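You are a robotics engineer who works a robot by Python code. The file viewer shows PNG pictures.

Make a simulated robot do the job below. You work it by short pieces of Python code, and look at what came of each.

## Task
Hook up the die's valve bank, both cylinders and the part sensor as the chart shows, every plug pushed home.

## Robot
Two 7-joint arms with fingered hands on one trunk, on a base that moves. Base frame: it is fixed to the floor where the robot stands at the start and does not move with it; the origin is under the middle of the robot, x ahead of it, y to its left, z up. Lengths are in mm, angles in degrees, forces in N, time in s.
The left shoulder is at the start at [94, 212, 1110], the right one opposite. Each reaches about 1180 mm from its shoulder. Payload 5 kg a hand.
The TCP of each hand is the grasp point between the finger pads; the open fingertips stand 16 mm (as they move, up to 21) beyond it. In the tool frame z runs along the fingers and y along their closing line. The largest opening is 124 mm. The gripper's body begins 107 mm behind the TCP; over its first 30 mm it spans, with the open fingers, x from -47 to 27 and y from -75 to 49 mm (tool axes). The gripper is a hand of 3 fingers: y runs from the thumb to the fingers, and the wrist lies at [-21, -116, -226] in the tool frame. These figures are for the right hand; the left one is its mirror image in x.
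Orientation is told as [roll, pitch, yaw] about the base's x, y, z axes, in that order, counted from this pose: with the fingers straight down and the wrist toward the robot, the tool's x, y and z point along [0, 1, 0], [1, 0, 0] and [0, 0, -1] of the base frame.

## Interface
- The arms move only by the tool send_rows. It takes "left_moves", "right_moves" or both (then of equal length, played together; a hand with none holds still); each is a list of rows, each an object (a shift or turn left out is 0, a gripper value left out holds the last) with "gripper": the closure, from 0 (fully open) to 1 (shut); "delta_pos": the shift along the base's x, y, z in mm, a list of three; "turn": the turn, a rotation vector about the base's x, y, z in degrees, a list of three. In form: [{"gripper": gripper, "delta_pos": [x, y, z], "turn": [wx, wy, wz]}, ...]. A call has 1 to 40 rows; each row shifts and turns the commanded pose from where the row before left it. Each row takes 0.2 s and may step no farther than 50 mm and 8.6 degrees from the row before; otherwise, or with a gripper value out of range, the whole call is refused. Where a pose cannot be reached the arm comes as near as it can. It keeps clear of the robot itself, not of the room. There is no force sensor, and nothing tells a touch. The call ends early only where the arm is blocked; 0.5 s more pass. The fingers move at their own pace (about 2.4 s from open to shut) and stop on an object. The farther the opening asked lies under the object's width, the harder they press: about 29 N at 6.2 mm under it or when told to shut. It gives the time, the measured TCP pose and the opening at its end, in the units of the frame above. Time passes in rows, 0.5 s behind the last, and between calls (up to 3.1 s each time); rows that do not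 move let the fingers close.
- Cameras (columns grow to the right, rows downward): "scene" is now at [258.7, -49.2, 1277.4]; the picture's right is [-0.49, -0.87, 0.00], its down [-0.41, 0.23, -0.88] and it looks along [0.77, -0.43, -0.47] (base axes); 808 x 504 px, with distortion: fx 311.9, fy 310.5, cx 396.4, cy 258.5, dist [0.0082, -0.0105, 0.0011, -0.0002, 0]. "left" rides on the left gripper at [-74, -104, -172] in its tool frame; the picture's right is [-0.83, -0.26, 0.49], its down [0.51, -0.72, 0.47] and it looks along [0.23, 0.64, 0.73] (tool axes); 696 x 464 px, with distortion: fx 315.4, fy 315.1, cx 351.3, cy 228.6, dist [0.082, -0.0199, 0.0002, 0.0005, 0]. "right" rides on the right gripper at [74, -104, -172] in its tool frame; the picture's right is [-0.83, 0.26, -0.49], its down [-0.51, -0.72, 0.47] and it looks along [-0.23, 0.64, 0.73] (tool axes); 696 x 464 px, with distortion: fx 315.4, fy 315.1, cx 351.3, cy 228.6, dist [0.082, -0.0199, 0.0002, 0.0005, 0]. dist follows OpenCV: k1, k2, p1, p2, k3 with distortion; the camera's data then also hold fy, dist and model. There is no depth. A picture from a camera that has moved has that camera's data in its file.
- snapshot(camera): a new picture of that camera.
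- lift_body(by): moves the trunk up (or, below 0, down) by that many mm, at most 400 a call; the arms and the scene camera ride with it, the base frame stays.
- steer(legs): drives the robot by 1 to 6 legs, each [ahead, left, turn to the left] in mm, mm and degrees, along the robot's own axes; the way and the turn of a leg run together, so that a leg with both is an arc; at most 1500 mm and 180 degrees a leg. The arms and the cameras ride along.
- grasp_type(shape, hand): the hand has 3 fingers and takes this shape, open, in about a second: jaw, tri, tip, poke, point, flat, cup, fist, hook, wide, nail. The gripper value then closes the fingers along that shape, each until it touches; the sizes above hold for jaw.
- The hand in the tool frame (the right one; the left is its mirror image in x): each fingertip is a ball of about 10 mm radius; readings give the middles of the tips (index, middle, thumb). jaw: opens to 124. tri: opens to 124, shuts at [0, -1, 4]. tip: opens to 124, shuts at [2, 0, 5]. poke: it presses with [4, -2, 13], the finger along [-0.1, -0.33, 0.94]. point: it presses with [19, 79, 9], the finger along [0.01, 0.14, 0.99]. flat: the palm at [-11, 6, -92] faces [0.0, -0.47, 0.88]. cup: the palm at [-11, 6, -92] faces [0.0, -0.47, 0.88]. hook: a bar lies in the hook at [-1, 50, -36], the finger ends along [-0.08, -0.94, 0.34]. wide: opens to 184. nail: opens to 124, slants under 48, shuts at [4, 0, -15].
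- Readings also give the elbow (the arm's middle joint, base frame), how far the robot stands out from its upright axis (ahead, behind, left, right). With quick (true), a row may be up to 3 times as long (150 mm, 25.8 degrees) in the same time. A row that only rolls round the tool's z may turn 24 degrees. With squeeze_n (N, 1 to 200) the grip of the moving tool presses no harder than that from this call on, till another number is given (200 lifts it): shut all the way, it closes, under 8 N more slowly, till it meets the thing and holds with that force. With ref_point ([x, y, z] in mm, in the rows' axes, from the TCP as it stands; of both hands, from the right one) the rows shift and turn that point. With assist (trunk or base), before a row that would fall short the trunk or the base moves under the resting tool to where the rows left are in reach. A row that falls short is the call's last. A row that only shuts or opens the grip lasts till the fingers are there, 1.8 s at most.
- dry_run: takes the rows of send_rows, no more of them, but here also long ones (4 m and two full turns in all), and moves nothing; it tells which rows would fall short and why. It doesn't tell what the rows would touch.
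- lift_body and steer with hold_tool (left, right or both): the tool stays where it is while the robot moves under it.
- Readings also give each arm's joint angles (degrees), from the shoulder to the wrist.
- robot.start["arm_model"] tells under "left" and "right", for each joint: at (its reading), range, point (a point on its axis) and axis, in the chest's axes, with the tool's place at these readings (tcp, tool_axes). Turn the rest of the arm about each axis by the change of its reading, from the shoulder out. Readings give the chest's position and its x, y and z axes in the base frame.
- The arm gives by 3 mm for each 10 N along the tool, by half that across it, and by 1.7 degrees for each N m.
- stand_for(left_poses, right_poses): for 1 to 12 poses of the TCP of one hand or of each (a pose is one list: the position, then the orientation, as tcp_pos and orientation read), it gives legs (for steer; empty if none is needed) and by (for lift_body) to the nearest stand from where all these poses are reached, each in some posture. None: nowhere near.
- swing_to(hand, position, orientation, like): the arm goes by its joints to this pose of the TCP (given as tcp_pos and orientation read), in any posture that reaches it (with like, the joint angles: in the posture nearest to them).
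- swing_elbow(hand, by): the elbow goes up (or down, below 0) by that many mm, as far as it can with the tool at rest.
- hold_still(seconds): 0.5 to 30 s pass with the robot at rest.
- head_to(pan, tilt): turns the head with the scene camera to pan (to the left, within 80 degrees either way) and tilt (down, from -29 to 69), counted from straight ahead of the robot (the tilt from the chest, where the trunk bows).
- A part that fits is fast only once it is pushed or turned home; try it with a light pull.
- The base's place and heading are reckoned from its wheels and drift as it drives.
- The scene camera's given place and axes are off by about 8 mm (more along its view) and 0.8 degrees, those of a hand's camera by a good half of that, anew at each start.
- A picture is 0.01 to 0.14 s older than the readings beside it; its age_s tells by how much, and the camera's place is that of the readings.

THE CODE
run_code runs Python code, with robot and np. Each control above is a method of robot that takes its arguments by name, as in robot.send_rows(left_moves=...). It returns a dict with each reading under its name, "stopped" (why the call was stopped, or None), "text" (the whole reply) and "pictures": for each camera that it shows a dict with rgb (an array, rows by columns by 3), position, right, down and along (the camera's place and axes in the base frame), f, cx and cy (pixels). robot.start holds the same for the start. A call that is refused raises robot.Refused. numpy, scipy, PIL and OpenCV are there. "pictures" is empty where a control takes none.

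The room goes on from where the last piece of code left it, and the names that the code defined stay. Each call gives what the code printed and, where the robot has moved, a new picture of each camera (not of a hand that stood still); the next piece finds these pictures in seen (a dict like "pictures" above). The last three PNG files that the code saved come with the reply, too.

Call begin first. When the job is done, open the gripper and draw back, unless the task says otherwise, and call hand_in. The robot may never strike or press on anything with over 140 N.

Request:
begin()

```text
The code runs in /workdir/runs/start0.
clock: 0.0
left_tcp_pos: [688.2, -91.9, 1206.5]
left_orientation: [-0.1, 0.1, 0.0]
left_gripper_width: 123.4
left_shape: jaw
left_fingertips: [[-9.3, 70.8, 4.1], [16.0, 71.3, 5.0], [0.1, -72.7, 2.0]]
left_joint angles: [133.9, 15.3, -59.3, 101.0, 65.2, -115.2, 72.7]
left_elbow: [553.3, 309.3, 1202.5]
right_tcp_pos: [411.3, -570.1, 1193.0]
right_orientation: [0.0, 0.1, 0.0]
right_gripper_width: 123.6
right_shape: jaw
right_fingertips: [[9.1, 71.1, 3.9], [-17.0, 71.4, 5.7], [0.0, -71.8, 2.5]]
right_joint angles: [22.3, 77.0, 72.9, 119.3, 93.7, -113.7, 18.5]
right_elbow: [88.2, -686.8, 1037.0]
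trunk travel left (down, up): [-300.0, 263.0]
robot x, y, heading: [-0.5, 2.3, 0.1]
stands out: [783.0, 294.0, 390.0, 761.0]
chest position: [77.8, -0.0, 1121.5]
chest axes: [[0.8194, 0.0, -0.5732], [0.0, 1.0, 0.0], [0.5732, 0.0, 0.8194]]
head pan, tilt: [-29.4, 28.2]
at 0 s; pictures: scene, right, left
```

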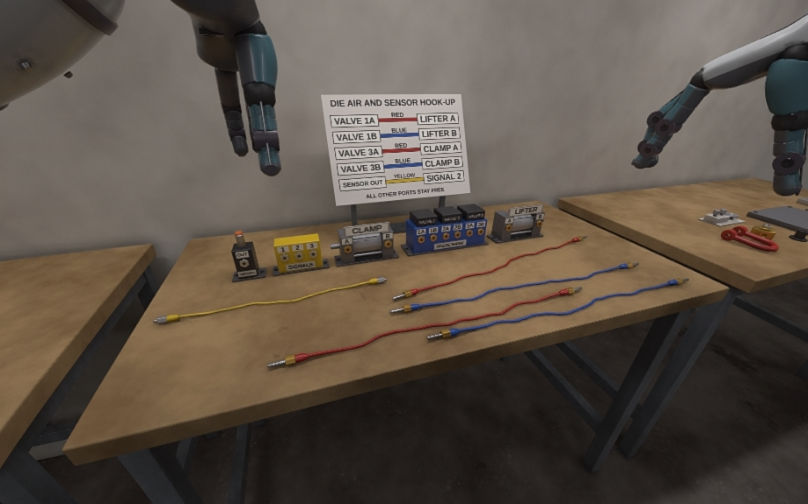

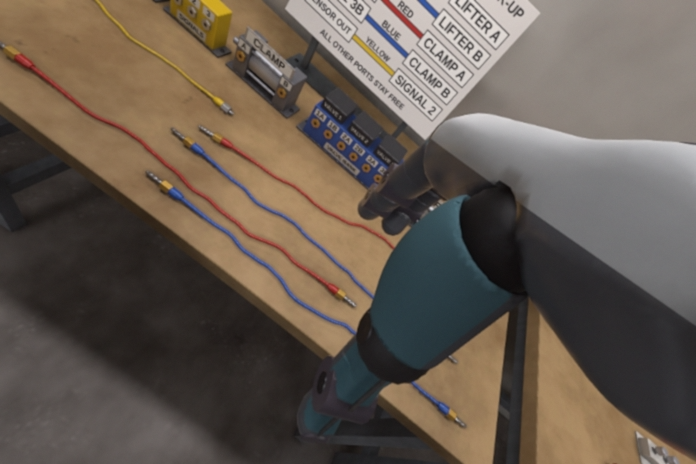

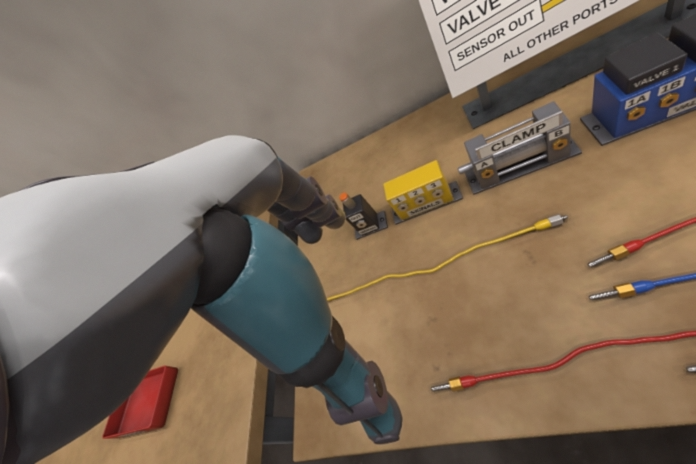

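```python
import json, os
s=robot.start
for k,v in s.items():
    if k not in('pictures','text'): print(k, v)
for c,p in s['pictures'].items():
    print(c,{k:(v if k!='rgb' else v.shape) for k,v in p.items()})
from PIL import Image
im=Image.fromarray(s['pictures']['scene']['rgb'])
im.crop((210,80,570,300)).resize((1440,880),Image.LANCZOS).save('a.png')
print([m for m in dir(robot) if not m.startswith('_')])
print(os.listdir('.'))
```

```text
stopped None
clock 0.0
left_tcp_pos [688.2, -91.9, 1206.5]
left_orientation [-0.1, 0.1, 0.0]
left_gripper_width 123.4
left_shape jaw
left_fingertips [[-9.3, 70.8, 4.1], [16.0, 71.3, 5.0], [0.1, -72.7, 2.0]]
left_joint angles [133.9, 15.3, -59.3, 101.0, 65.2, -115.2, 72.7]
left_elbow [553.3, 309.3, 1202.5]
right_tcp_pos [411.3, -570.1, 1193.0]
right_orientation [0.0, 0.1, 0.0]
right_gripper_width 123.6
right_shape jaw
right_fingertips [[9.1, 71.1, 3.9], [-17.0, 71.4, 5.7], [0.0, -71.8, 2.5]]
right_joint angles [22.3, 77.0, 72.9, 119.3, 93.7, -113.7, 18.5]
right_elbow [88.2, -686.8, 1037.0]
trunk travel left (down, up) [-300.0, 263.0]
robot x, y, heading [-0.5, 2.3, 0.1]
stands out [783.0, 294.0, 390.0, 761.0]
chest position [77.8, -0.0, 1121.5]
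chest axes [[0.8194, 0.0, -0.5732], [0.0, 1.0, 0.0], [0.5732, 0.0, 0.8194]]
head pan, tilt [-29.4, 28.2]
arm_model {'left': {'at': [133.95, 15.26, -59.25, 101.01, 65.24, -115.17, 72.7], 'range': [[-66.0, 170.0], [-23.0, 147.0], [-147.0, 147.0], [2.0, 144.0], [-164.0, 164.0], [-115.0, 115.0], [-172.0, 172.0]], 'point': [[20.0, 127.9, 0.0], [20.0, 211.7, 0.0], [119.7, 249.5, 96.1], [345.4, 307.9, 339.2], [323.2, 189.4, 421.1], [226.8, -70.1, 537.5], [279.1, -70.1, 520.5]], 'axis': [[0.0, -1.0, 0.0], [-0.694, 0.0, 0.72], [-0.6946, -0.2632, -0.6695], [0.6933, -0.4932, -0.5253], [0.3211, 0.8641, -0.3876], [-0.2954, -0.2975, -0.9079], [-0.9509, 0.0, 0.3095]], 'slides': [False, False, False, False, False, False, False], 'tcp': [450.9, -91.5, 419.1], 'tool_axes': [[-0.0001, 1.0, -0.0001], [0.8194, 0.0001, 0.5732], [0.5732, 0.0, -0.8194]]}, 'right': {'at': [22.34, 77.0, 72.89, 119.33, 93.7, -113.69, 18.45], 'range': [[-66.0, 170.0], [-23.0, 147.0], [-147.0, 147.0], [2.0, 144.0], [-164.0, 164.0], [-115.0, 115.0], [-172.0, 172.0]], 'point': [[20.0, -128.0, 0.0], [20.0, -211.7, 0.0], [32.3, -351.6, -29.9], [58.0, -685.6, -64.6], [43.2, -678.9, 80.3], [9.1, -591.9, 365.7], [61.4, -591.9, 348.6]], 'axis': [[0.0, -1.0, 0.0], [-0.9249, 0.0, -0.3802], [0.0855, -0.9744, -0.2081], [-0.993, -0.0662, -0.0982], [-0.1133, 0.2898, 0.9503], [0.0984, -0.9485, 0.301], [0.9509, 0.0004, -0.3095]], 'slides': [False, False, False, False, False, False, False], 'tcp': [233.3, -570.5, 247.2], 'tool_axes': [[-0.0005, 1.0, -0.0001], [0.8195, 0.0004, 0.5731], [0.5731, 0.0002, -0.8195]]}}
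scene {'position': array([ 258.7,  -49.2, 1277.4]), 'right': array([-0.4903, -0.8716,  0.    ]), 'down': array([-0.4124,  0.232 , -0.881 ]), 'along': array([ 0.7678, -0.4319, -0.4732]), 'f': 311.9, 'cx': 396.4, 'cy': 258.5, 'fy': 310.5, 'dist': array([ 0.0082, -0.0105,  0.0011, -0.0002,  0.    ]), 'model': 'radial', 'age_s': 0.041, 'rgb': (504, 808, 3)}
right {'position': array([ 306.5, -496.8, 1363.1]), 'right': array([ 0.2618, -0.8295,  0.4933]), 'down': array([-0.7218, -0.5076, -0.4706]), 'along': array([ 0.6408, -0.2329, -0.7315]), 'f': 315.4, 'cx': 351.3, 'cy': 228.6, 'fy': 315.1, 'dist': array([ 0.082 , -0.0199,  0.0002,  0.0005,  0.    ]), 'model': 'radial', 'age_s': 0.039, 'rgb': (464, 696, 3)}
left {'position': array([ 584.3, -165.4, 1378.6]), 'right': array([-0.2629, -0.8307, -0.4908]), 'down': array([-0.7213,  0.507 , -0.4717]), 'along': array([ 0.6408,  0.2301, -0.7325]), 'f': 315.4, 'cx': 351.3, 'cy': 228.6, 'fy': 315.1, 'dist': array([ 0.082 , -0.0199,  0.0002,  0.0005,  0.    ]), 'model': 'radial', 'age_s': 0.053, 'rgb': (464, 696, 3)}
['Refused', 'start']
['now.json', '.link', '.new', 'a.png', '.mark', '.shown', 'printed.txt', 'pics']
at 0 s; pictures: a.png
```

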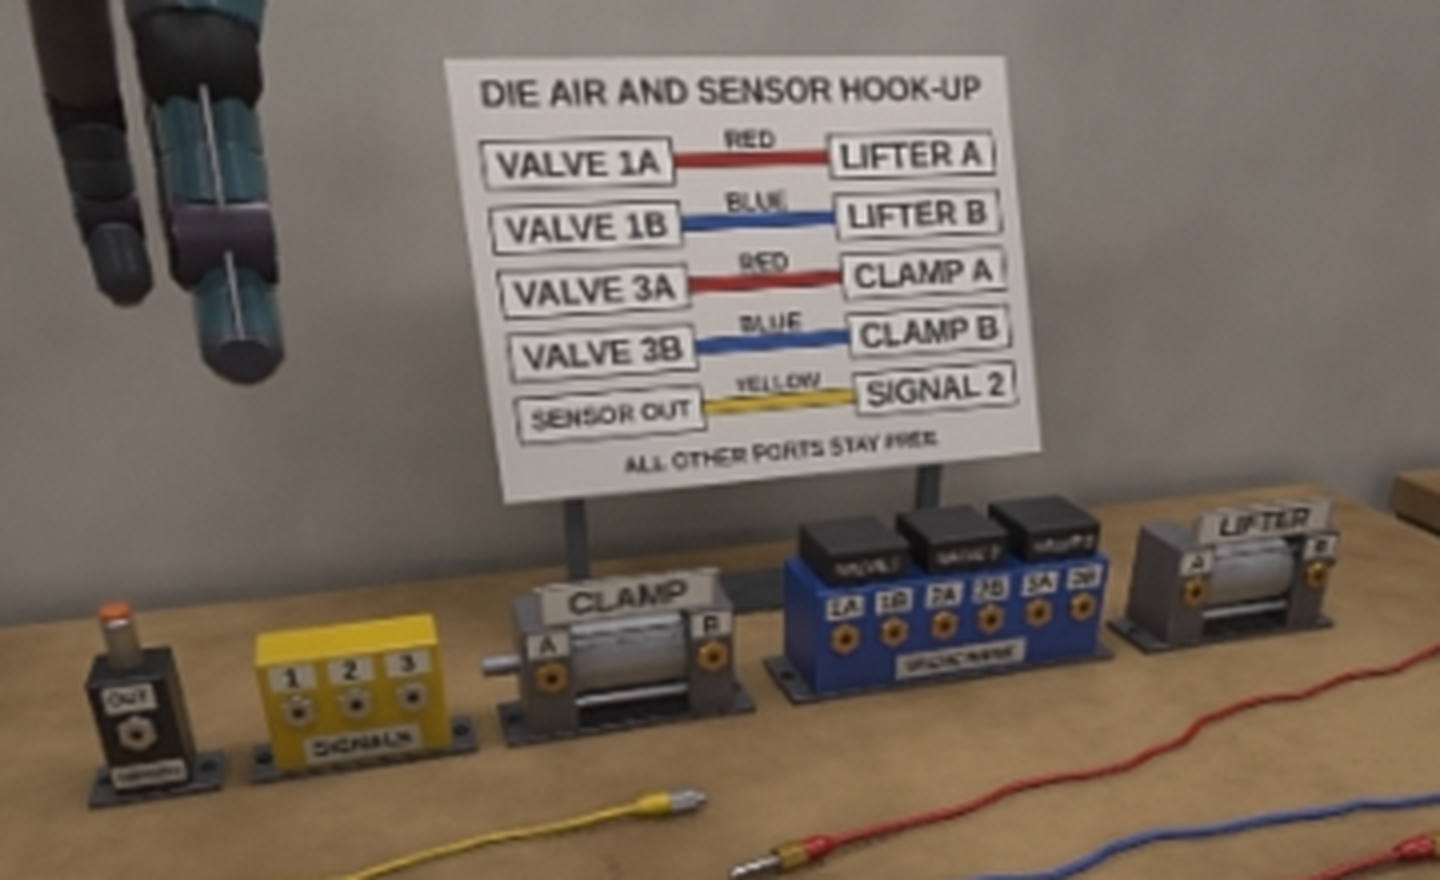

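```python
import cv2
from PIL import Image, ImageDraw
from scipy.spatial.transform import Rotation as Rot
np.set_printoptions(precision=2,suppress=True,linewidth=160)
def Kof(p): return np.array([[p['f'],0,p['cx']],[0,p.get('fy',p['f']),p['cy']],[0,0,1.]])
def Rof(p):
    R=np.array([p['right'],p['down'],p['along']],float).T
    u,_,vt=np.linalg.svd(R); return u@vt
def ray(p,uv):
    n=cv2.undistortPointsIter(np.array([[uv]],float),Kof(p),np.array(p['dist'],float),None,None,(3,100,1e-9))[0,0]
    d=Rof(p)@np.array([n[0],n[1],1.]); return np.array(p['position'],float),d/np.linalg.norm(d)
def proj(p,X):
    X=np.atleast_2d(np.array(X,float)); Xc=(X-np.array(p['position']))@Rof(p)
    uv,_=cv2.projectPoints(Xc,np.zeros(3),np.zeros(3),Kof(p),np.array(p['dist'],float))
    uv=uv[:,0]
    return uv[0] if len(uv)==1 else uv
def tri(obs):
    A=np.zeros((3,3));b=np.zeros(3)
    for p,uv in obs:
        o,d=ray(p,uv);M=np.eye(3)-np.outer(d,d);A+=M;b+=M@o
    X=np.linalg.solve(A,b)
    return X,[np.round(proj(p,X)-np.array(uv),1).tolist() for p,uv in obs]
def onz(p,uv,z):
    o,d=ray(p,uv);return o+d*(z-o[2])/d[2]
def onplane(p,uv,P,n):
    o,d=ray(p,uv);n=np.array(n,float);return o+d*((np.array(P)-o)@n)/(d@n)
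def crop(p,box,s,name,grid=None,marks=None):
    im=Image.fromarray(p['rgb']).crop(box);im=im.resize((int(im.width*s),int(im.height*s)),Image.BICUBIC)
    d=ImageDraw.Draw(im)
    if grid:
        for x in range((box[0]//grid+1)*grid,box[2],grid):
            X=(x+.5-box[0])*s;d.line([X,0,X,8],fill=(0,255,0));d.text((X+2,8),str(x),fill=(0,255,0))
        for y in range((box[1]//grid+1)*grid,box[3],grid):
            Y=(y+.5-box[1])*s;d.line([0,Y,8,Y],fill=(0,255,0));d.text((10,Y-5),str(y),fill=(0,255,0))
    if marks is not None:
        for u,v in np.atleast_2d(marks):
            X=(u+.5-box[0])*s;Y=(v+.5-box[1])*s
            d.line([X-5,Y,X+5,Y],fill=(0,255,0));d.line([X,Y-5,X,Y+5],fill=(0,255,0))
    if name: im.save(name)
    return im
S0=robot.start['pictures']
sc,L,R_=S0['scene'],S0['left'],S0['right']
print('1A',tri([(sc,(421,239)),(L,(636,114)),(R_,(313,124))]))
print('clampA',tri([(sc,(347.5,249)),(L,(488,174)),(R_,(239,66))]))
print('sensor',tri([(sc,(244,263)),(L,(360,224))]))
print('red tip',tri([(sc,(268,366)),(L,(432,389)),(R_,(1,45))]))
print('yellow tip',tri([(sc,(386,279)),(L,(566,218)),(R_,(233,114))]))
print('red2 tip',tri([(sc,(393,299)),(L,(590,265)),(R_,(200,128))]))
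print('blue tip',tri([(sc,(391,311)),(L,(590,298)),(R_,(172,129))]))
print('red end',tri([(sc,(581,289)),(R_,(355,305))]))
print('blue end',tri([(sc,(688,280)),(R_,(466,426))]))
```

```text
1A (array([ 887.84, -472.34,  926.87]), [[-2.0, 1.3], [6.6, -3.7], [-0.4, -0.5]])
clampA (array([ 930.65, -283.84,  918.5 ]), [[-0.6, 3.4], [4.1, -1.4], [0.7, -4.9]])
sensor (array([969.51, -48.69, 934.29]), [[-1.6, -0.4], [1.8, -0.2]])
red tip (array([686.4 , -43.63, 872.77]), [[-1.3, 1.7], [3.1, -2.8], [-3.2, -2.7]])
yellow tip (array([ 819.7 , -331.63,  883.31]), [[-1.8, 0.6], [4.4, -3.4], [-1.7, 0.1]])
red2 tip (array([ 745.29, -309.71,  880.02]), [[-1.9, 0.5], [4.4, -1.8], [-0.9, 0.0]])
blue tip (array([ 707.06, -282.73,  883.12]), [[-2.6, 0.8], [6.0, -1.5], [-0.7, -0.3]])
red end (array([ 572.96, -706.5 ,  880.73]), [[-1.1, -1.0], [-0.5, 1.7]])
blue end (array([ 473.47, -975.7 ,  876.85]), [[-1.7, -0.9], [-0.2, 2.5]])
at 0 s; pictures: none, as the robot has not moved
```

```python
for n,uv in dict(fl=(63,450),fr=(728,289),bl=(192,239),br=(545,202)).items():
    print(n,onz(sc,uv,872))
def ortho(p,z,x0,x1,y0,y1,s=1.0):
    xs=np.arange(x1,x0,-1/s);ys=np.arange(y1,y0,-1/s)
    X,Y=np.meshgrid(xs,ys,indexing='ij')
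    P=np.stack([X,Y,np.full_like(X,z)],-1).reshape(-1,3)
    Xc=(P-np.array(p['position']))@Rof(p)
    x=Xc[:,0]/Xc[:,2];y=Xc[:,1]/Xc[:,2];r2=x*x+y*y
    k1,k2,p1,p2,k3=p['dist'];c=1+k1*r2+k2*r2*r2
    u=p['f']*(x*c+2*p1*x*y+p2*(r2+2*x*x))+p['cx'];v=p['fy']*(y*c+p1*(r2+2*y*y)+2*p2*x*y)+p['cy']
    bad=(Xc[:,2]<=0)|(r2>3);u[bad]=-10
    return cv2.remap(p['rgb'],u.reshape(X.shape).astype('f4'),v.reshape(X.shape).astype('f4'),cv2.INTER_CUBIC)
Image.fromarray(ortho(sc,875,300,1250,-1200,300)).save('a.png')
print('chart',tri([(sc,(335,205)),(L,(453,97)),(R_,(286,8))]), tri([(sc,(470,192)),(R_,(426,141))]))
```

```text
fl [672.09 210.45 872.  ]
fr [  406.52 -1021.33   872.  ]
bl [1340.9    70.76  872.  ]
br [ 1048.72 -1201.64   872.  ]
chart (array([1051.82, -301.59, 1004.02]), [[-0.8, 0.4], [1.7, -4.6], [-2.3, 0.9]]) (array([ 969.35, -708.56, 1004.74]), [[-0.0, -0.1], [-0.1, 0.1]])
at 0 s; pictures: a.png
```

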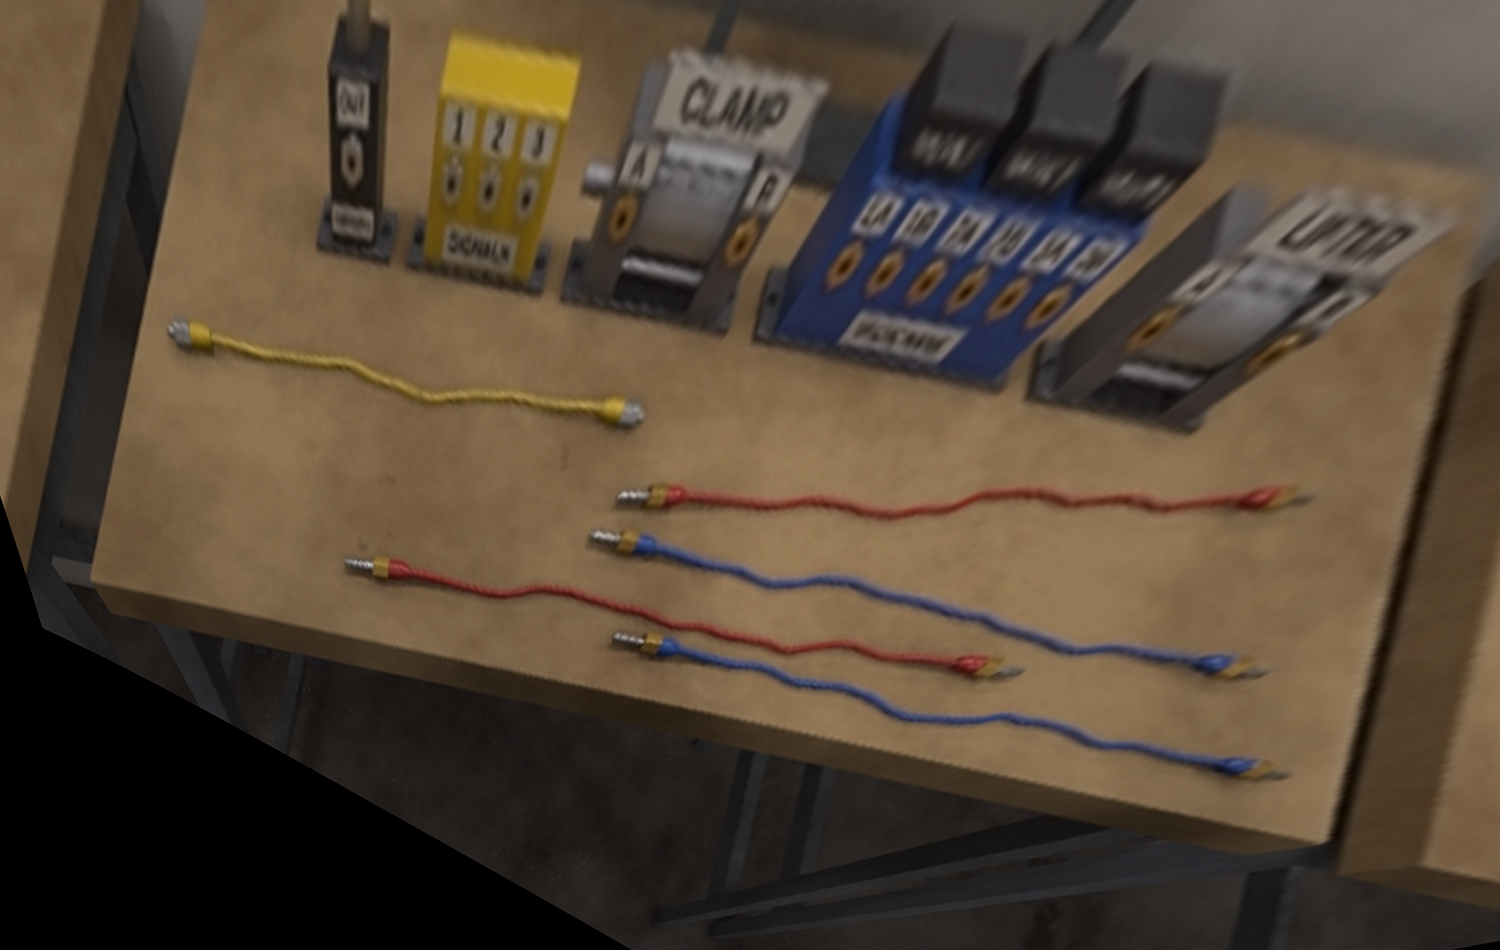

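```python
r=robot.head_to(pan=-60,tilt=55)
print(r['text'])
print(r['pictures'].keys())
```

```text
clock: 1.4
left_tcp_pos: [688.2, -91.9, 1206.6]
left_orientation: [-0.1, 0.1, 0.0]
left_gripper_width: 123.4
left_shape: jaw
left_fingertips: [[-9.3, 70.8, 4.1], [16.0, 71.3, 5.0], [0.1, -72.7, 2.0]]
left_joint angles: [133.9, 15.3, -59.2, 101.0, 65.2, -115.2, 72.7]
left_elbow: [553.3, 309.3, 1202.5]
right_tcp_pos: [411.3, -570.1, 1193.1]
right_orientation: [0.0, 0.1, 0.0]
right_gripper_width: 123.7
right_shape: jaw
right_fingertips: [[9.1, 71.1, 3.9], [-17.0, 71.4, 5.7], [0.0, -71.8, 2.5]]
right_joint angles: [22.3, 77.0, 72.9, 119.3, 93.7, -113.7, 18.5]
right_elbow: [88.2, -686.8, 1037.0]
trunk travel left (down, up): [-300.0, 263.0]
robot x, y, heading: [-0.5, 2.3, 0.1]
stands out: [783.0, 294.0, 390.0, 761.0]
chest position: [77.8, -0.0, 1121.5]
chest axes: [[0.8195, 0.0, -0.5731], [0.0, 1.0, 0.0], [0.5731, 0.0, 0.8195]]
head pan, tilt: [-60.1, 55.0]
dict_keys([])
at 1 s; pictures: scene
```

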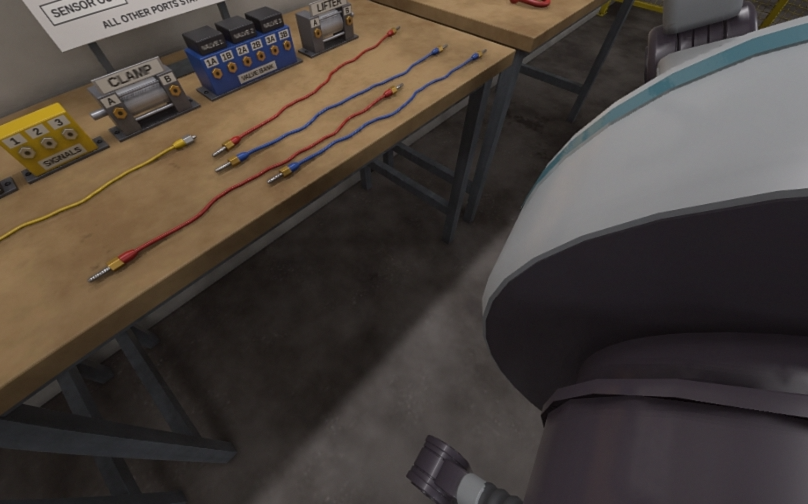

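```python
R0=np.array([[0,1,0],[1,0,0],[0,0,-1.]]).T
def Rrpy(o): return Rot.from_euler('xyz',o,degrees=True).as_matrix()@R0
def rpy(R): return Rot.from_matrix(R@R0.T).as_euler('xyz',degrees=True)
ST=dict(r)
def upd(r):
    global ST
    for k,v in r.items():
        if k!='pictures': ST[k]=v
    if r.get('stopped'): print('STOPPED',r['stopped'])
    return r
def pose(h): return np.array(ST[h+'_tcp_pos'],float),Rrpy(ST[h+'_orientation'])
def show(hs=('left','right')):
    if isinstance(hs,str): hs=(hs,)
    for h in hs: print(h,ST[h+'_tcp_pos'],ST[h+'_orientation'],'w',ST[h+'_gripper_width'],ST[h+'_fingertips'],'q',ST[h+'_joint angles'],'el',ST[h+'_elbow'])
    print('base',ST['robot x, y, heading'],'chest',ST['chest position'],ST['trunk travel left (down, up)'],'t',ST['clock'])
AM=robot.start['arm_model']
def fk(h,q,full=False):
    m=AM[h];Rr=np.eye(3);t=np.zeros(3);pts=[]
    for i in range(7):
        a=np.array(m['axis'][i]);a=a/np.linalg.norm(a);p=np.array(m['point'][i])
        pts.append(Rr@p+t)
        Ri=Rot.from_rotvec(a*np.radians(q[i]-m['at'][i])).as_matrix()
        t=Rr@(p-Ri@p)+t;Rr=Rr@Ri
    P=Rr@np.array(m['tcp'])+t;Rt=Rr@np.array(m['tool_axes']).T
    return (P,Rt,pts) if full else (P,Rt)
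from scipy.optimize import least_squares
def ik(h,P,Rt,cp,cR,q0,w=0.02):
    Pc=cR.T@(np.array(P)-cp);Rc=cR.T@Rt
    rg=np.array(AM[h]['range'])
    def f(q):
        p,Rr=fk(h,q)
        return np.r_[p-Pc,np.degrees(Rot.from_matrix(Rr@Rc.T).as_rotvec())*3,w*(q-q0)]
    s=least_squares(f,np.clip(q0,rg[:,0]+.1,rg[:,1]-.1),bounds=(rg[:,0],rg[:,1]))
    return s.x,np.linalg.norm(s.fun[:6])
a=np.radians(-12.2);U=np.array([np.cos(a),np.sin(a),0]);V=np.array([-np.sin(a),np.cos(a),0]);Z=np.array([0,0,1.])
def T(u,v,z): return u*U+v*V+z*Z
for n,uv in dict(sens=(244,263),s2=(299,256),cA=(347.5,249),cB=(388,244),v1A=(421,239),v3B=(480.5,231),lA=(508.5,228),lB=(539,224)).items():
    X=onplane(sc,uv,T(967,0,0),U);print(n,X@U,X@V,X[2])
Lp=[list(T(930,v,925))+[0,0,-102] for v in (157,-81,-300,-400)]+[list(T(800,-140,885))+[0,0,-12],list(T(680,100,885))+[0,0,-12]]
Rp=[list(T(930,v,925))+[0,0,78] for v in (-300,-450,-650)]+[list(T(760,-820,885))+[0,0,-12],list(T(660,-580,885))+[0,0,-12]]
print(robot.stand_for(left_poses=Lp,right_poses=Rp)['text'])
```

```text
sens 966.9999999999999 156.18391712057723 928.3452689540612
s2 966.9999999999999 34.41682557981479 927.5859273829428
cA 967.0000000000002 -82.69672363214482 929.2012751821419
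cB 967.0 -187.93002523230456 928.2488251129851
v1A 967.0000000000001 -279.31149413453034 930.1775086435599
v3B 967.0 -458.1882983481853 930.8240128183365
lA 967.0000000000001 -549.821829781354 928.7248845953268
lB 967.0 -655.0376767664342 928.7446772764952
legs: [[225.0, -225.0, 0.0]]
by: 200.0
at 1 s; pictures: scene
```

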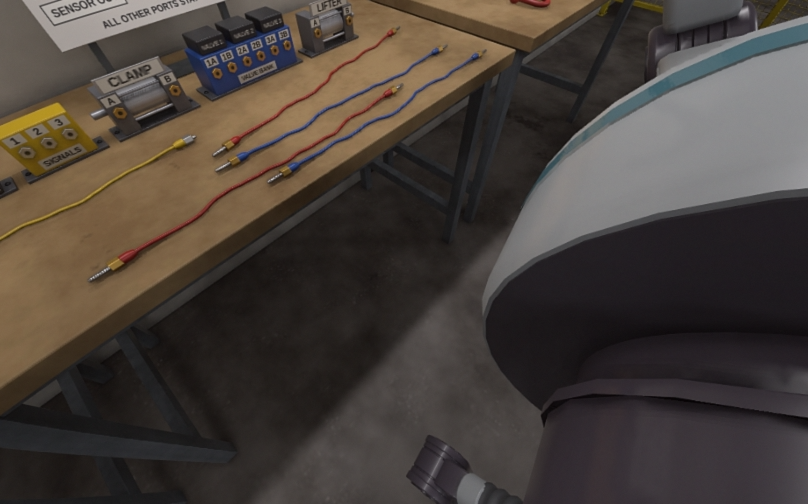

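```python
def rows_to(P0,Ra,P1,Rb,step=40,astep=7.5,n=None):
    dp=np.array(P1,float)-P0;rv=np.degrees(Rot.from_matrix(Rb@Ra.T).as_rotvec())
    if n is None: n=int(max(1,np.ceil(np.linalg.norm(dp)/step),np.ceil(np.linalg.norm(rv)/astep)))
    return [dict(delta_pos=(dp/n).tolist(),turn=(rv/n).tolist()) for _ in range(n)]
def send(h,rows,**kw):
    r=None
    for i in range(0,len(rows),40):
        r=upd(robot.send_rows(**{h+'_moves':rows[i:i+40]},**kw))
        if r.get('stopped'): break
    return r
def move(h,P=None,Rb=None,step=40,astep=7.5,g=None,**kw):
    P0,Ra=pose(h)
    if P is None:P=P0
    if Rb is None:Rb=Ra
    rows=rows_to(P0,Ra,P,Rb,step,astep)
    if g is not None:
        for x in rows:x['gripper']=g
    return send(h,rows,**kw)
def dry(h,P,Rb):
    P0,Ra=pose(h)
    return robot.dry_run(**{h+'_moves':rows_to(P0,Ra,P,Rb)[:40]})['text']
print(dry('left',[540,260,1150],Rrpy([0,0,0])))
print(dry('right',[500,-330,1150],Rrpy([0,0,0])))
```

```text
every row is in reach
left fingertips at the last pose, as now bent (base frame): [[611.0, 252.0, 1146.0], [611.0, 277.0, 1145.0], [468.0, 261.0, 1148.0]]
every row is in reach
right fingertips at the last pose, as now bent (base frame): [[571.0, -321.0, 1143.0], [572.0, -346.0, 1142.0], [428.0, -330.0, 1145.0]]
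at 1 s; pictures: scene
```

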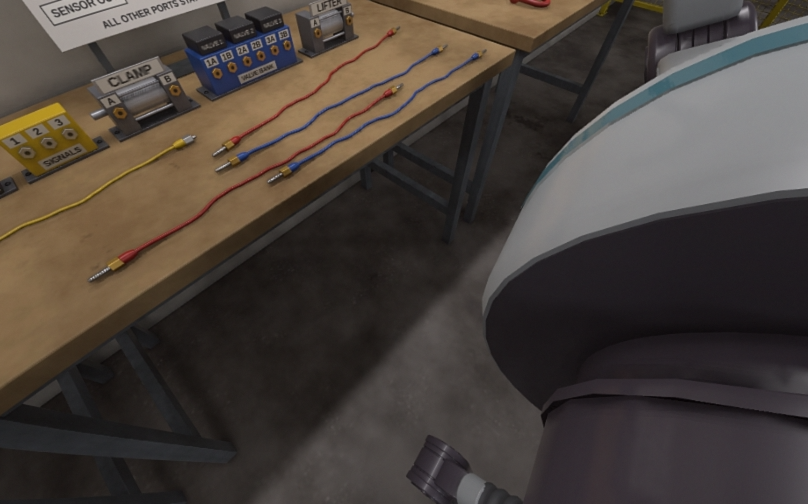

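```python
move('left',[540,280,1100],Rrpy([0,0,0]));move('right',[520,-330,1100],Rrpy([0,0,0]));show()
upd(robot.lift_body(by=150));show();print(ST['chest axes'],ST['stands out'])
upd(robot.head_to(pan=0,tilt=40))
tgt=T(190,-270,0);print(tgt)
upd(robot.steer(legs=[[0,0,-12.3],[190,-270,0]]));show();print(ST['stands out'])
```

```text
left [538.5, 279.6, 1099.7] [-0.1, 0.2, 0.0] w 123.4 [[-9.3, 70.8, 4.1], [16.1, 71.5, 5.4], [0.1, -72.7, 2.0]] q [135.1, 75.5, -65.5, 137.5, 84.6, -93.8, 60.4] el [242.1, 669.1, 1159.1]
right [518.8, -330.4, 1097.5] [-0.2, 0.3, 0.0] w 123.8 [[9.1, 71.1, 3.9], [-17.0, 71.4, 5.7], [0.0, -71.8, 2.5]] q [8.3, 96.5, 59.0, 137.8, 88.6, -85.0, 53.4] el [148.3, -681.0, 1182.9]
base [-0.5, 2.4, 0.1] chest [78.3, -1.3, 1125.4] [-300.0, 263.0] t 5.9
left [540.2, 280.1, 1249.1] [0.0, -0.2, 0.2] w 123.4 [[-9.3, 70.8, 4.1], [16.1, 71.5, 5.4], [0.1, -72.7, 2.0]] q [101.1, 66.4, -36.8, 134.1, 78.9, -105.2, 57.0] el [276.8, 642.1, 1228.8]
right [520.5, -331.3, 1246.8] [-0.1, 0.3, 0.1] w 123.8 [[9.1, 71.1, 3.9], [-17.0, 71.4, 5.7], [0.0, -71.8, 2.5]] q [26.5, 106.6, 26.0, 134.3, 91.8, -72.6, 52.6] el [99.6, -667.1, 1407.6]
base [-0.4, 2.3, 0.1] chest [51.3, 0.2, 1262.6] [-450.0, 113.0] t 8.3
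[[0.8994, 0.0, -0.4371], [-0.0001, 1.0, -0.0002], [0.4371, 0.0002, 0.8994]] [636.0, 260.0, 734.0, 757.0]
[ 128.65 -304.05    0.  ]
left [715.9, -139.9, 1249.1] [0.1, -0.3, -11.7] w 123.4 [[-9.3, 70.8, 4.1], [16.1, 71.5, 5.4], [0.1, -72.7, 2.0]] q [101.2, 66.3, -36.8, 134.1, 78.9, -105.4, 57.0] el [537.1, 266.4, 1230.9]
right [574.3, -733.5, 1247.0] [-0.1, 0.0, -11.6] w 123.8 [[9.1, 71.1, 3.9], [-17.0, 71.4, 5.7], [0.0, -71.8, 2.5]] q [26.6, 106.6, 26.0, 134.3, 91.9, -72.6, 52.6] el [92.5, -976.0, 1406.6]
base [130.9, -302.4, -11.5] chest [180.2, -315.4, 1263.2] [-448.0, 116.0] t 13.7
[635.0, 260.0, 732.0, 758.0]
at 14 s; pictures: scene, right, left
```

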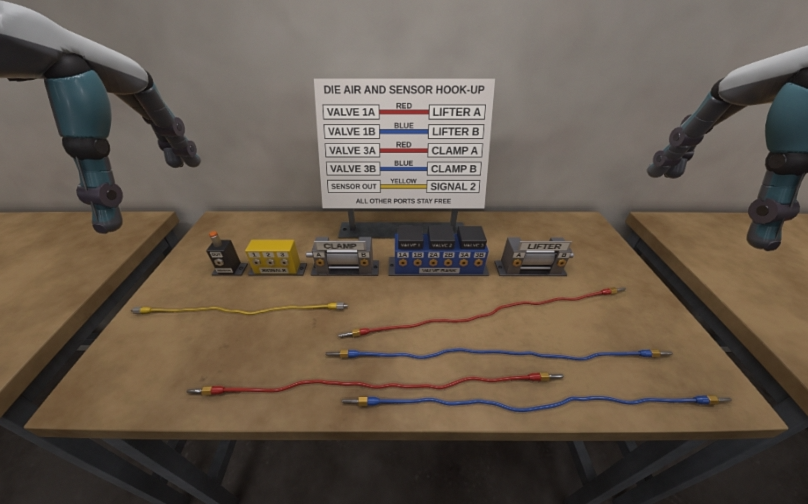

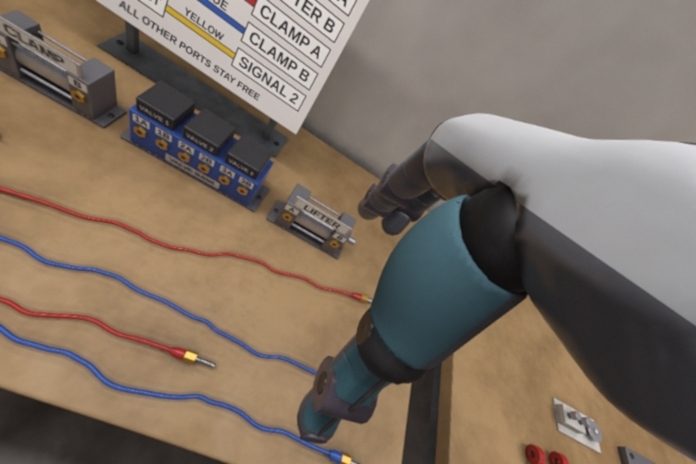

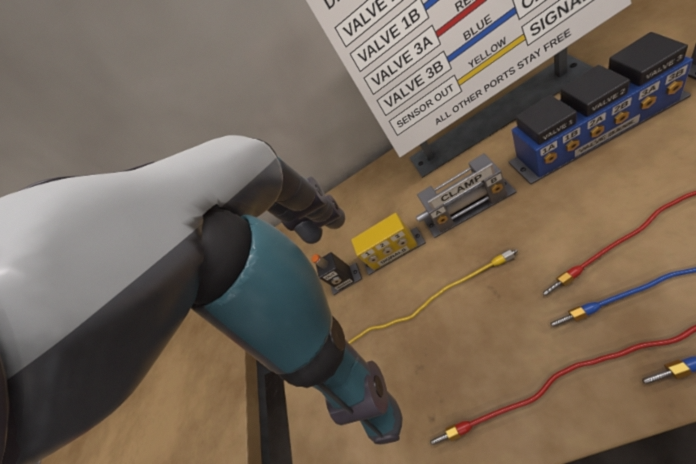

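```python
def grip(h,g,**kw): return upd(robot.send_rows(**{h+'_moves':[dict(gripper=g)]},**kw))
def snap(c):
    r=robot.snapshot(camera=c);upd(r);return r['pictures'][c]
ims=[]
for sh in ('tip','tri','nail','jaw'):
    upd(robot.grasp_type(shape=sh,hand='right'))
    for g in (0,0.5,0.7,0.8,0.9,1.0):
        r=grip('right',g)
        print(sh,g,ST['right_gripper_width'],ST['right_fingertips'],ST['clock'])
        if g==0.9: ims.append(snap('right')['rgb'])
Image.fromarray(np.vstack([np.hstack(ims[:2]),np.hstack(ims[2:])])).save('a.png')
```

```text
tip 0 119.1 [[0.8, 66.9, 4.2], [-13.1, -4.0, -57.0], [0.0, -71.8, 2.5]] 14.9
tip 0.5 62.4 [[0.2, 39.1, 5.1], [-12.7, -4.4, -56.0], [-0.2, -43.1, 3.8]] 16.8
tip 0.7 35.3 [[2.8, 26.6, 4.9], [-13.4, -5.3, -57.2], [0.7, -29.3, 4.3]] 18.1
tip 0.8 21.5 [[3.0, 16.2, 4.1], [-12.4, -4.1, -57.6], [0.7, -17.2, 2.4]] 19.2
tip 0.9 10.8 [[2.6, 13.7, 3.2], [-12.4, -4.1, -57.6], [-0.1, -11.5, 3.2]] 20.4
tip 1.0 0.1 [[3.9, 6.9, 5.3], [-13.5, -5.9, -60.5], [-1.4, -5.0, 2.2]] 21.4
tri 0 122.7 [[12.5, 69.8, 4.6], [-12.9, 72.3, 5.2], [-0.5, -71.8, 2.0]] 22.6
tri 0.5 62.1 [[12.4, 40.0, 4.7], [-12.1, 40.9, 5.2], [-0.3, -42.4, 4.5]] 24.5
tri 0.7 34.8 [[11.8, 28.2, 5.6], [-13.1, 28.0, 4.5], [-0.2, -30.0, 3.9]] 26.1
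tri 0.8 23.7 [[13.2, 21.7, 4.4], [-12.6, 21.9, 5.1], [0.4, -22.6, 4.0]] 27.2
tri 0.9 13.4 [[11.5, 15.0, 4.6], [-11.9, 16.6, 4.8], [-0.2, -17.6, 3.0]] 28.2
tri 1.0 0.0 [[12.3, 5.4, 4.9], [-12.1, 5.2, 4.6], [0.0, -7.3, 3.4]] 29.4
nail 0 112.0 [[0.0, 71.1, 3.0], [-12.3, -5.1, -56.6], [-0.2, -72.7, 2.3]] 30.8
nail 0.5 63.2 [[1.0, 41.6, -2.9], [-11.8, -5.5, -56.5], [-0.3, -41.8, -3.6]] 32.9
nail 0.7 37.5 [[4.2, 28.1, -15.4], [-13.0, -3.8, -57.5], [2.1, -30.0, -15.7]] 34.5
nail 0.8 25.5 [[5.1, 21.9, -15.4], [-11.8, -4.0, -56.6], [2.7, -23.2, -16.8]] 35.8
nail 0.9 12.0 [[5.2, 17.7, -13.5], [-13.5, -3.9, -55.7], [2.7, -17.0, -15.9]] 37.2
nail 1.0 0.1 [[5.8, 5.6, -14.1], [-13.1, -5.2, -58.4], [3.3, -8.4, -17.4]] 38.3
jaw 0 122.9 [[9.2, 69.2, 3.8], [-15.7, 72.5, 4.8], [-0.3, -72.4, 2.1]] 39.6
jaw 0.5 61.5 [[9.5, 40.5, 5.4], [-16.0, 40.4, 4.9], [-0.1, -41.8, 4.0]] 41.5
jaw 0.7 38.1 [[8.4, 28.2, 4.9], [-15.1, 28.1, 4.9], [-0.8, -29.5, 3.1]] 43.2
jaw 0.8 25.6 [[8.4, 22.0, 5.1], [-14.7, 22.0, 5.2], [0.0, -22.3, 3.3]] 44.5
jaw 0.9 14.0 [[9.0, 14.4, 5.4], [-14.5, 14.2, 3.7], [1.1, -14.0, 2.4]] 45.7
jaw 1.0 0.0 [[8.9, 6.3, 5.0], [-15.8, 4.4, 5.0], [-0.3, -8.4, 4.6]] 46.8
at 47 s; pictures: scene, right, a.png
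```

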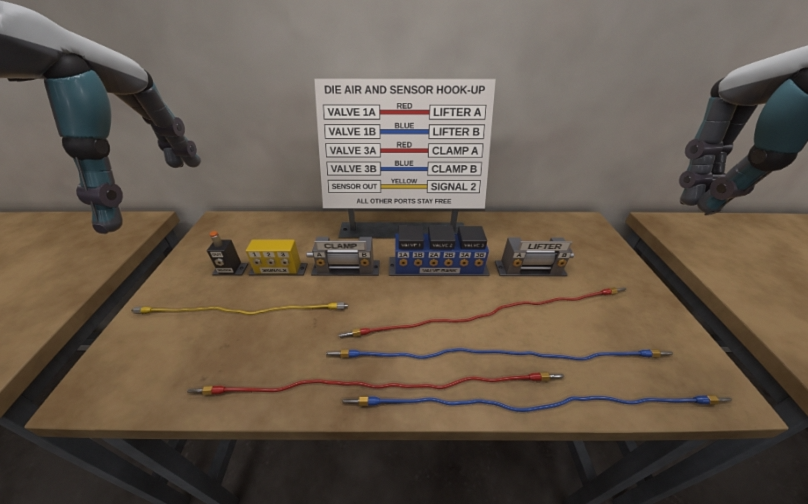

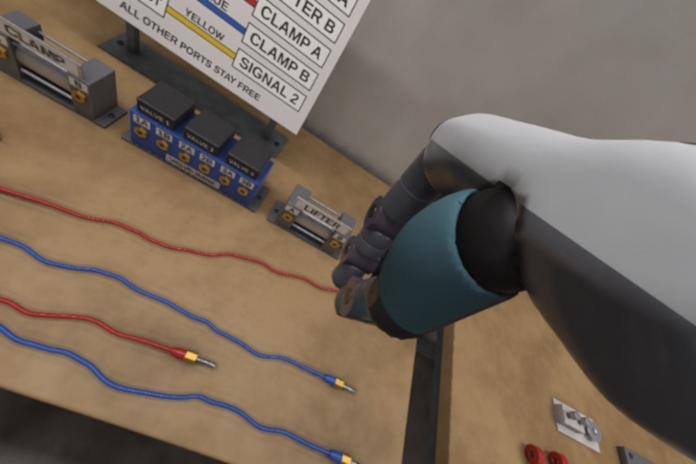

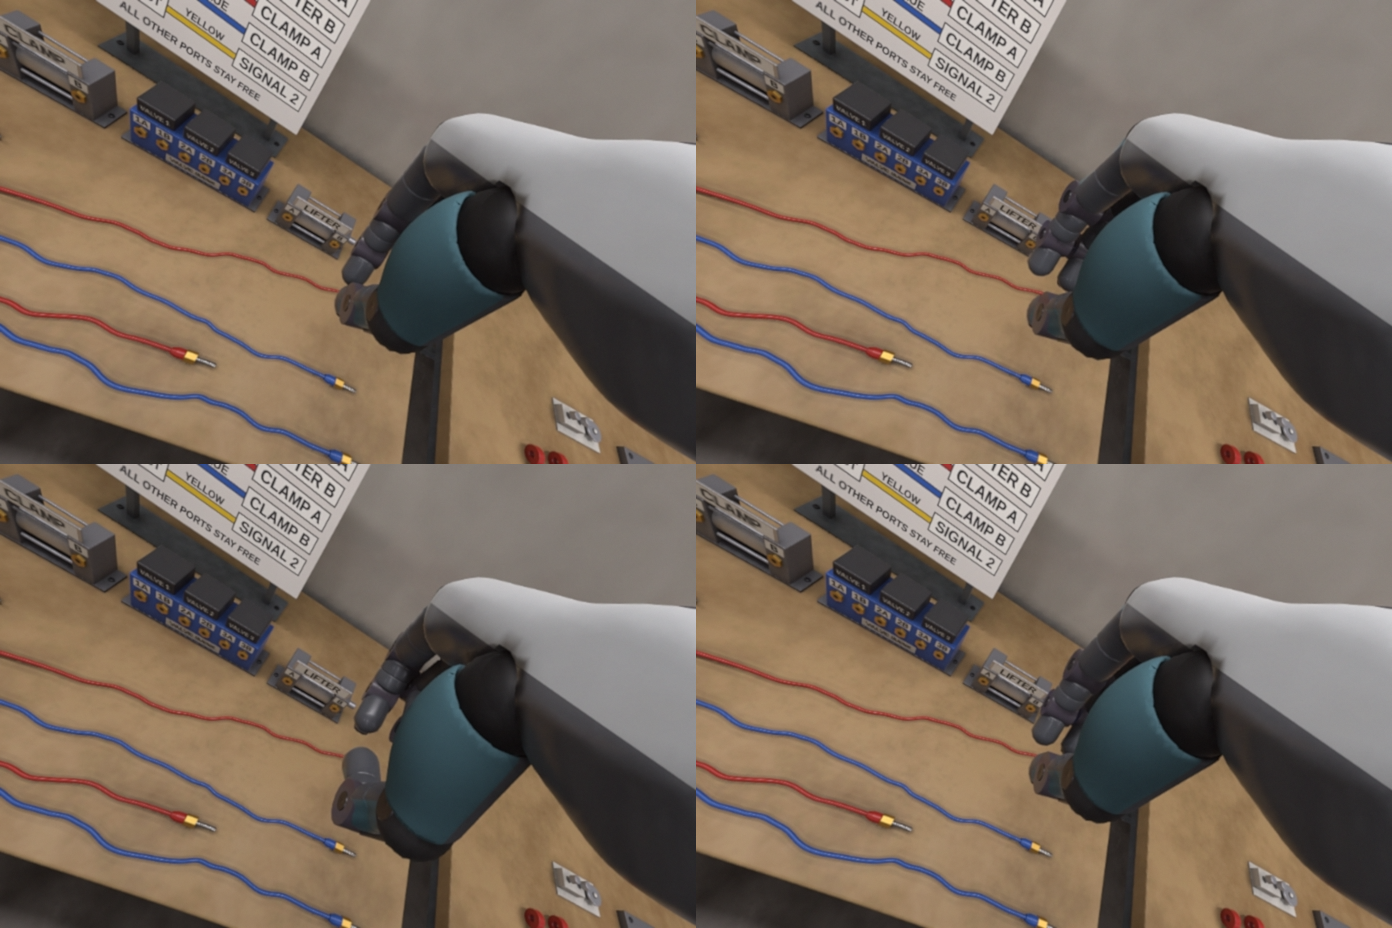

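```python
YAW0=-12.2
def RT(yaw=0,roll=0,pitch=0):
    # orientation in the table frame
    return Rot.from_euler('z',YAW0,degrees=True).as_matrix()@Rrpy([roll,pitch,yaw])
def toT(X): X=np.array(X);return np.array([X@U,X@V,X[...,2]]).T
for h,P,y in [('right',T(935,-650,930),90),('right',T(935,-450,930),90),('right',T(935,-280,930),90),('right',T(935,-650,930),-90),('right',T(870,-780,885),10),('right',T(650,-830,885),0),('right',T(690,-540,885),0),
              ('left',T(935,157,930),-90),('left',T(935,-80,930),-90),('left',T(935,-320,930),-90),('left',T(935,-80,930),90),('left',T(835,290,885),0),('left',T(665,90,885),0),('left',T(650,-180,885),0)]:
    print(h,toT(P),y,dry(h,P,RT(y)).split('\n')[0:-1])
```

```text
right [ 935. -650.  930.] 90 ['every row is in reach']
right [ 935. -450.  930.] 90 ['every row is in reach']
right [ 935. -280.  930.] 90 ['every row is in reach']
right [ 935. -650.  930.] -90 ['every row is in reach']
right [ 870. -780.  885.] 10 ['every row is in reach']
right [ 650. -830.  885.] 0 ['every row is in reach']
right [ 690. -540.  885.] 0 ['right hand would fall short: row 5, 6, 7, 8, 9, 10 (row 5: joint 4 at its end (1 is at the shoulder); short by 34.0 mm and 0.0 degrees; the last pose is in reach with the trunk moved by 50.0 mm; with assist the robot looks for a place from which the rows are in reach)']
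left [935. 157. 930.] -90 ['every row is in reach']
left [935. -80. 930.] -90 ['every row is in reach']
left [ 935. -320.  930.] -90 ['every row is in reach']
left [935. -80. 930.] 90 ['every row is in reach']
left [835. 290. 885.] 0 ['every row is in reach']
left [665.  90. 885.] 0 ['left hand would fall short: row 5, 6, 7, 9 (row 5: joint 4 at its end (1 is at the shoulder); short by 20.0 mm and 0.0 degrees; another posture of the arm reaches the last pose; with assist the robot looks for a place from which the rows are in reach)']
left [ 650. -180.  885.] 0 ['left hand would fall short: row 4, 5, 6, 7, 8, 9, 10, 11 (row 4: joint 4 at its end (1 is at the shoulder); short by 36.0 mm and 0.0 degrees; the last pose is in reach with the trunk moved by 50.0 mm; with assist the robot looks for a place from which the rows are in reach)']
at 47 s; pictures: scene
```

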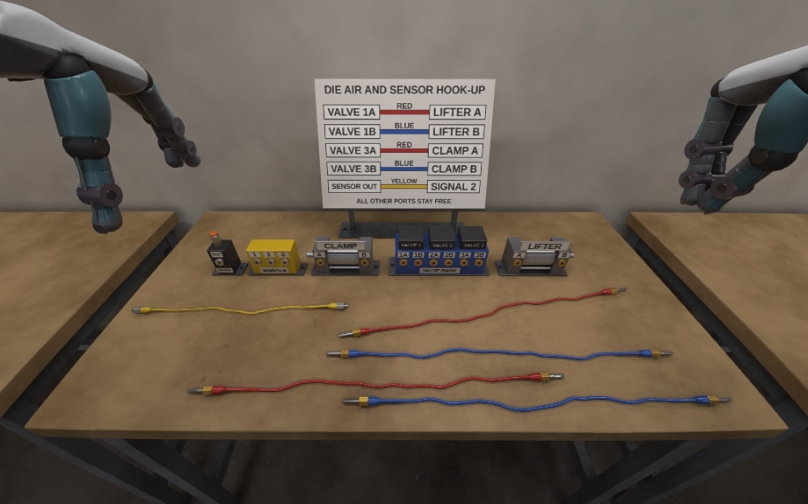

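```python
upd(robot.steer(legs=[[-60,0,-0.6]]))
move('left',T(740,60,1080),RT(0));move('right',T(740,-620,1080),RT(0))
upd(robot.lift_body(by=50));show()
for h,P,y in [('right',T(935,-650,930),90),('right',T(935,-450,930),90),('right',T(935,-280,930),90),('right',T(935,-650,930),-90),('right',T(870,-780,885),10),('right',T(650,-830,885),0),('right',T(690,-540,885),0),
              ('left',T(935,157,930),-90),('left',T(935,-80,930),-90),('left',T(935,-320,930),-90),('left',T(935,-80,930),90),('left',T(835,290,885),0),('left',T(665,90,885),0),('left',T(650,-180,885),0)]:
    print(h,toT(P),y,dry(h,P,RT(y)).split('\n')[0:-1])
```

```text
left [737.3, -97.9, 1129.2] [-0.1, -0.2, -12.4] w 123.5 [[-9.3, 70.8, 4.1], [16.1, 71.5, 5.4], [0.1, -72.7, 2.0]] q [62.4, 67.3, -27.8, 128.6, 58.8, -87.9, 45.8] el [415.9, 294.6, 1181.7]
right [592.6, -762.4, 1129.1] [-0.1, -0.1, -12.1] w 0.0 [[8.5, 2.3, 4.0], [-16.1, 3.7, 4.4], [-2.2, -2.1, 0.5]] q [-2.9, 115.6, 17.8, 127.8, 69.9, -47.3, 63.1] el [98.9, -950.3, 1494.1]
base [73.7, -292.4, -12.2] chest [104.7, -299.9, 1314.8] [-498.0, 66.0] t 52.8
right [ 935. -650.  930.] 90 ['every row is in reach']
right [ 935. -450.  930.] 90 ['every row is in reach']
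right [ 935. -280.  930.] 90 ['right hand would fall short: row 11, 12 (row 11: joint 1, 2 at its end (1 is at the shoulder); short by 14.0 mm and 3.0 degrees; another posture of the arm reaches the last pose; with assist the robot looks for a place from which the rows are in reach)']
right [ 935. -650.  930.] -90 ['every row is in reach']
right [ 870. -780.  885.] 10 ['every row is in reach']
right [ 650. -830.  885.] 0 ['every row is in reach']
right [ 690. -540.  885.] 0 ['every row is in reach']
left [935. 157. 930.] -90 ['every row is in reach']
left [935. -80. 930.] -90 ['every row is in reach']
left [ 935. -320.  930.] -90 ['every row is in reach']
left [935. -80. 930.] 90 ['every row is in reach']
left [835. 290. 885.] 0 ['every row is in reach']
left [665.  90. 885.] 0 ['every row is in reach']
left [ 650. -180.  885.] 0 ['every row is in reach']
at 53 s; pictures: scene, right, left
```

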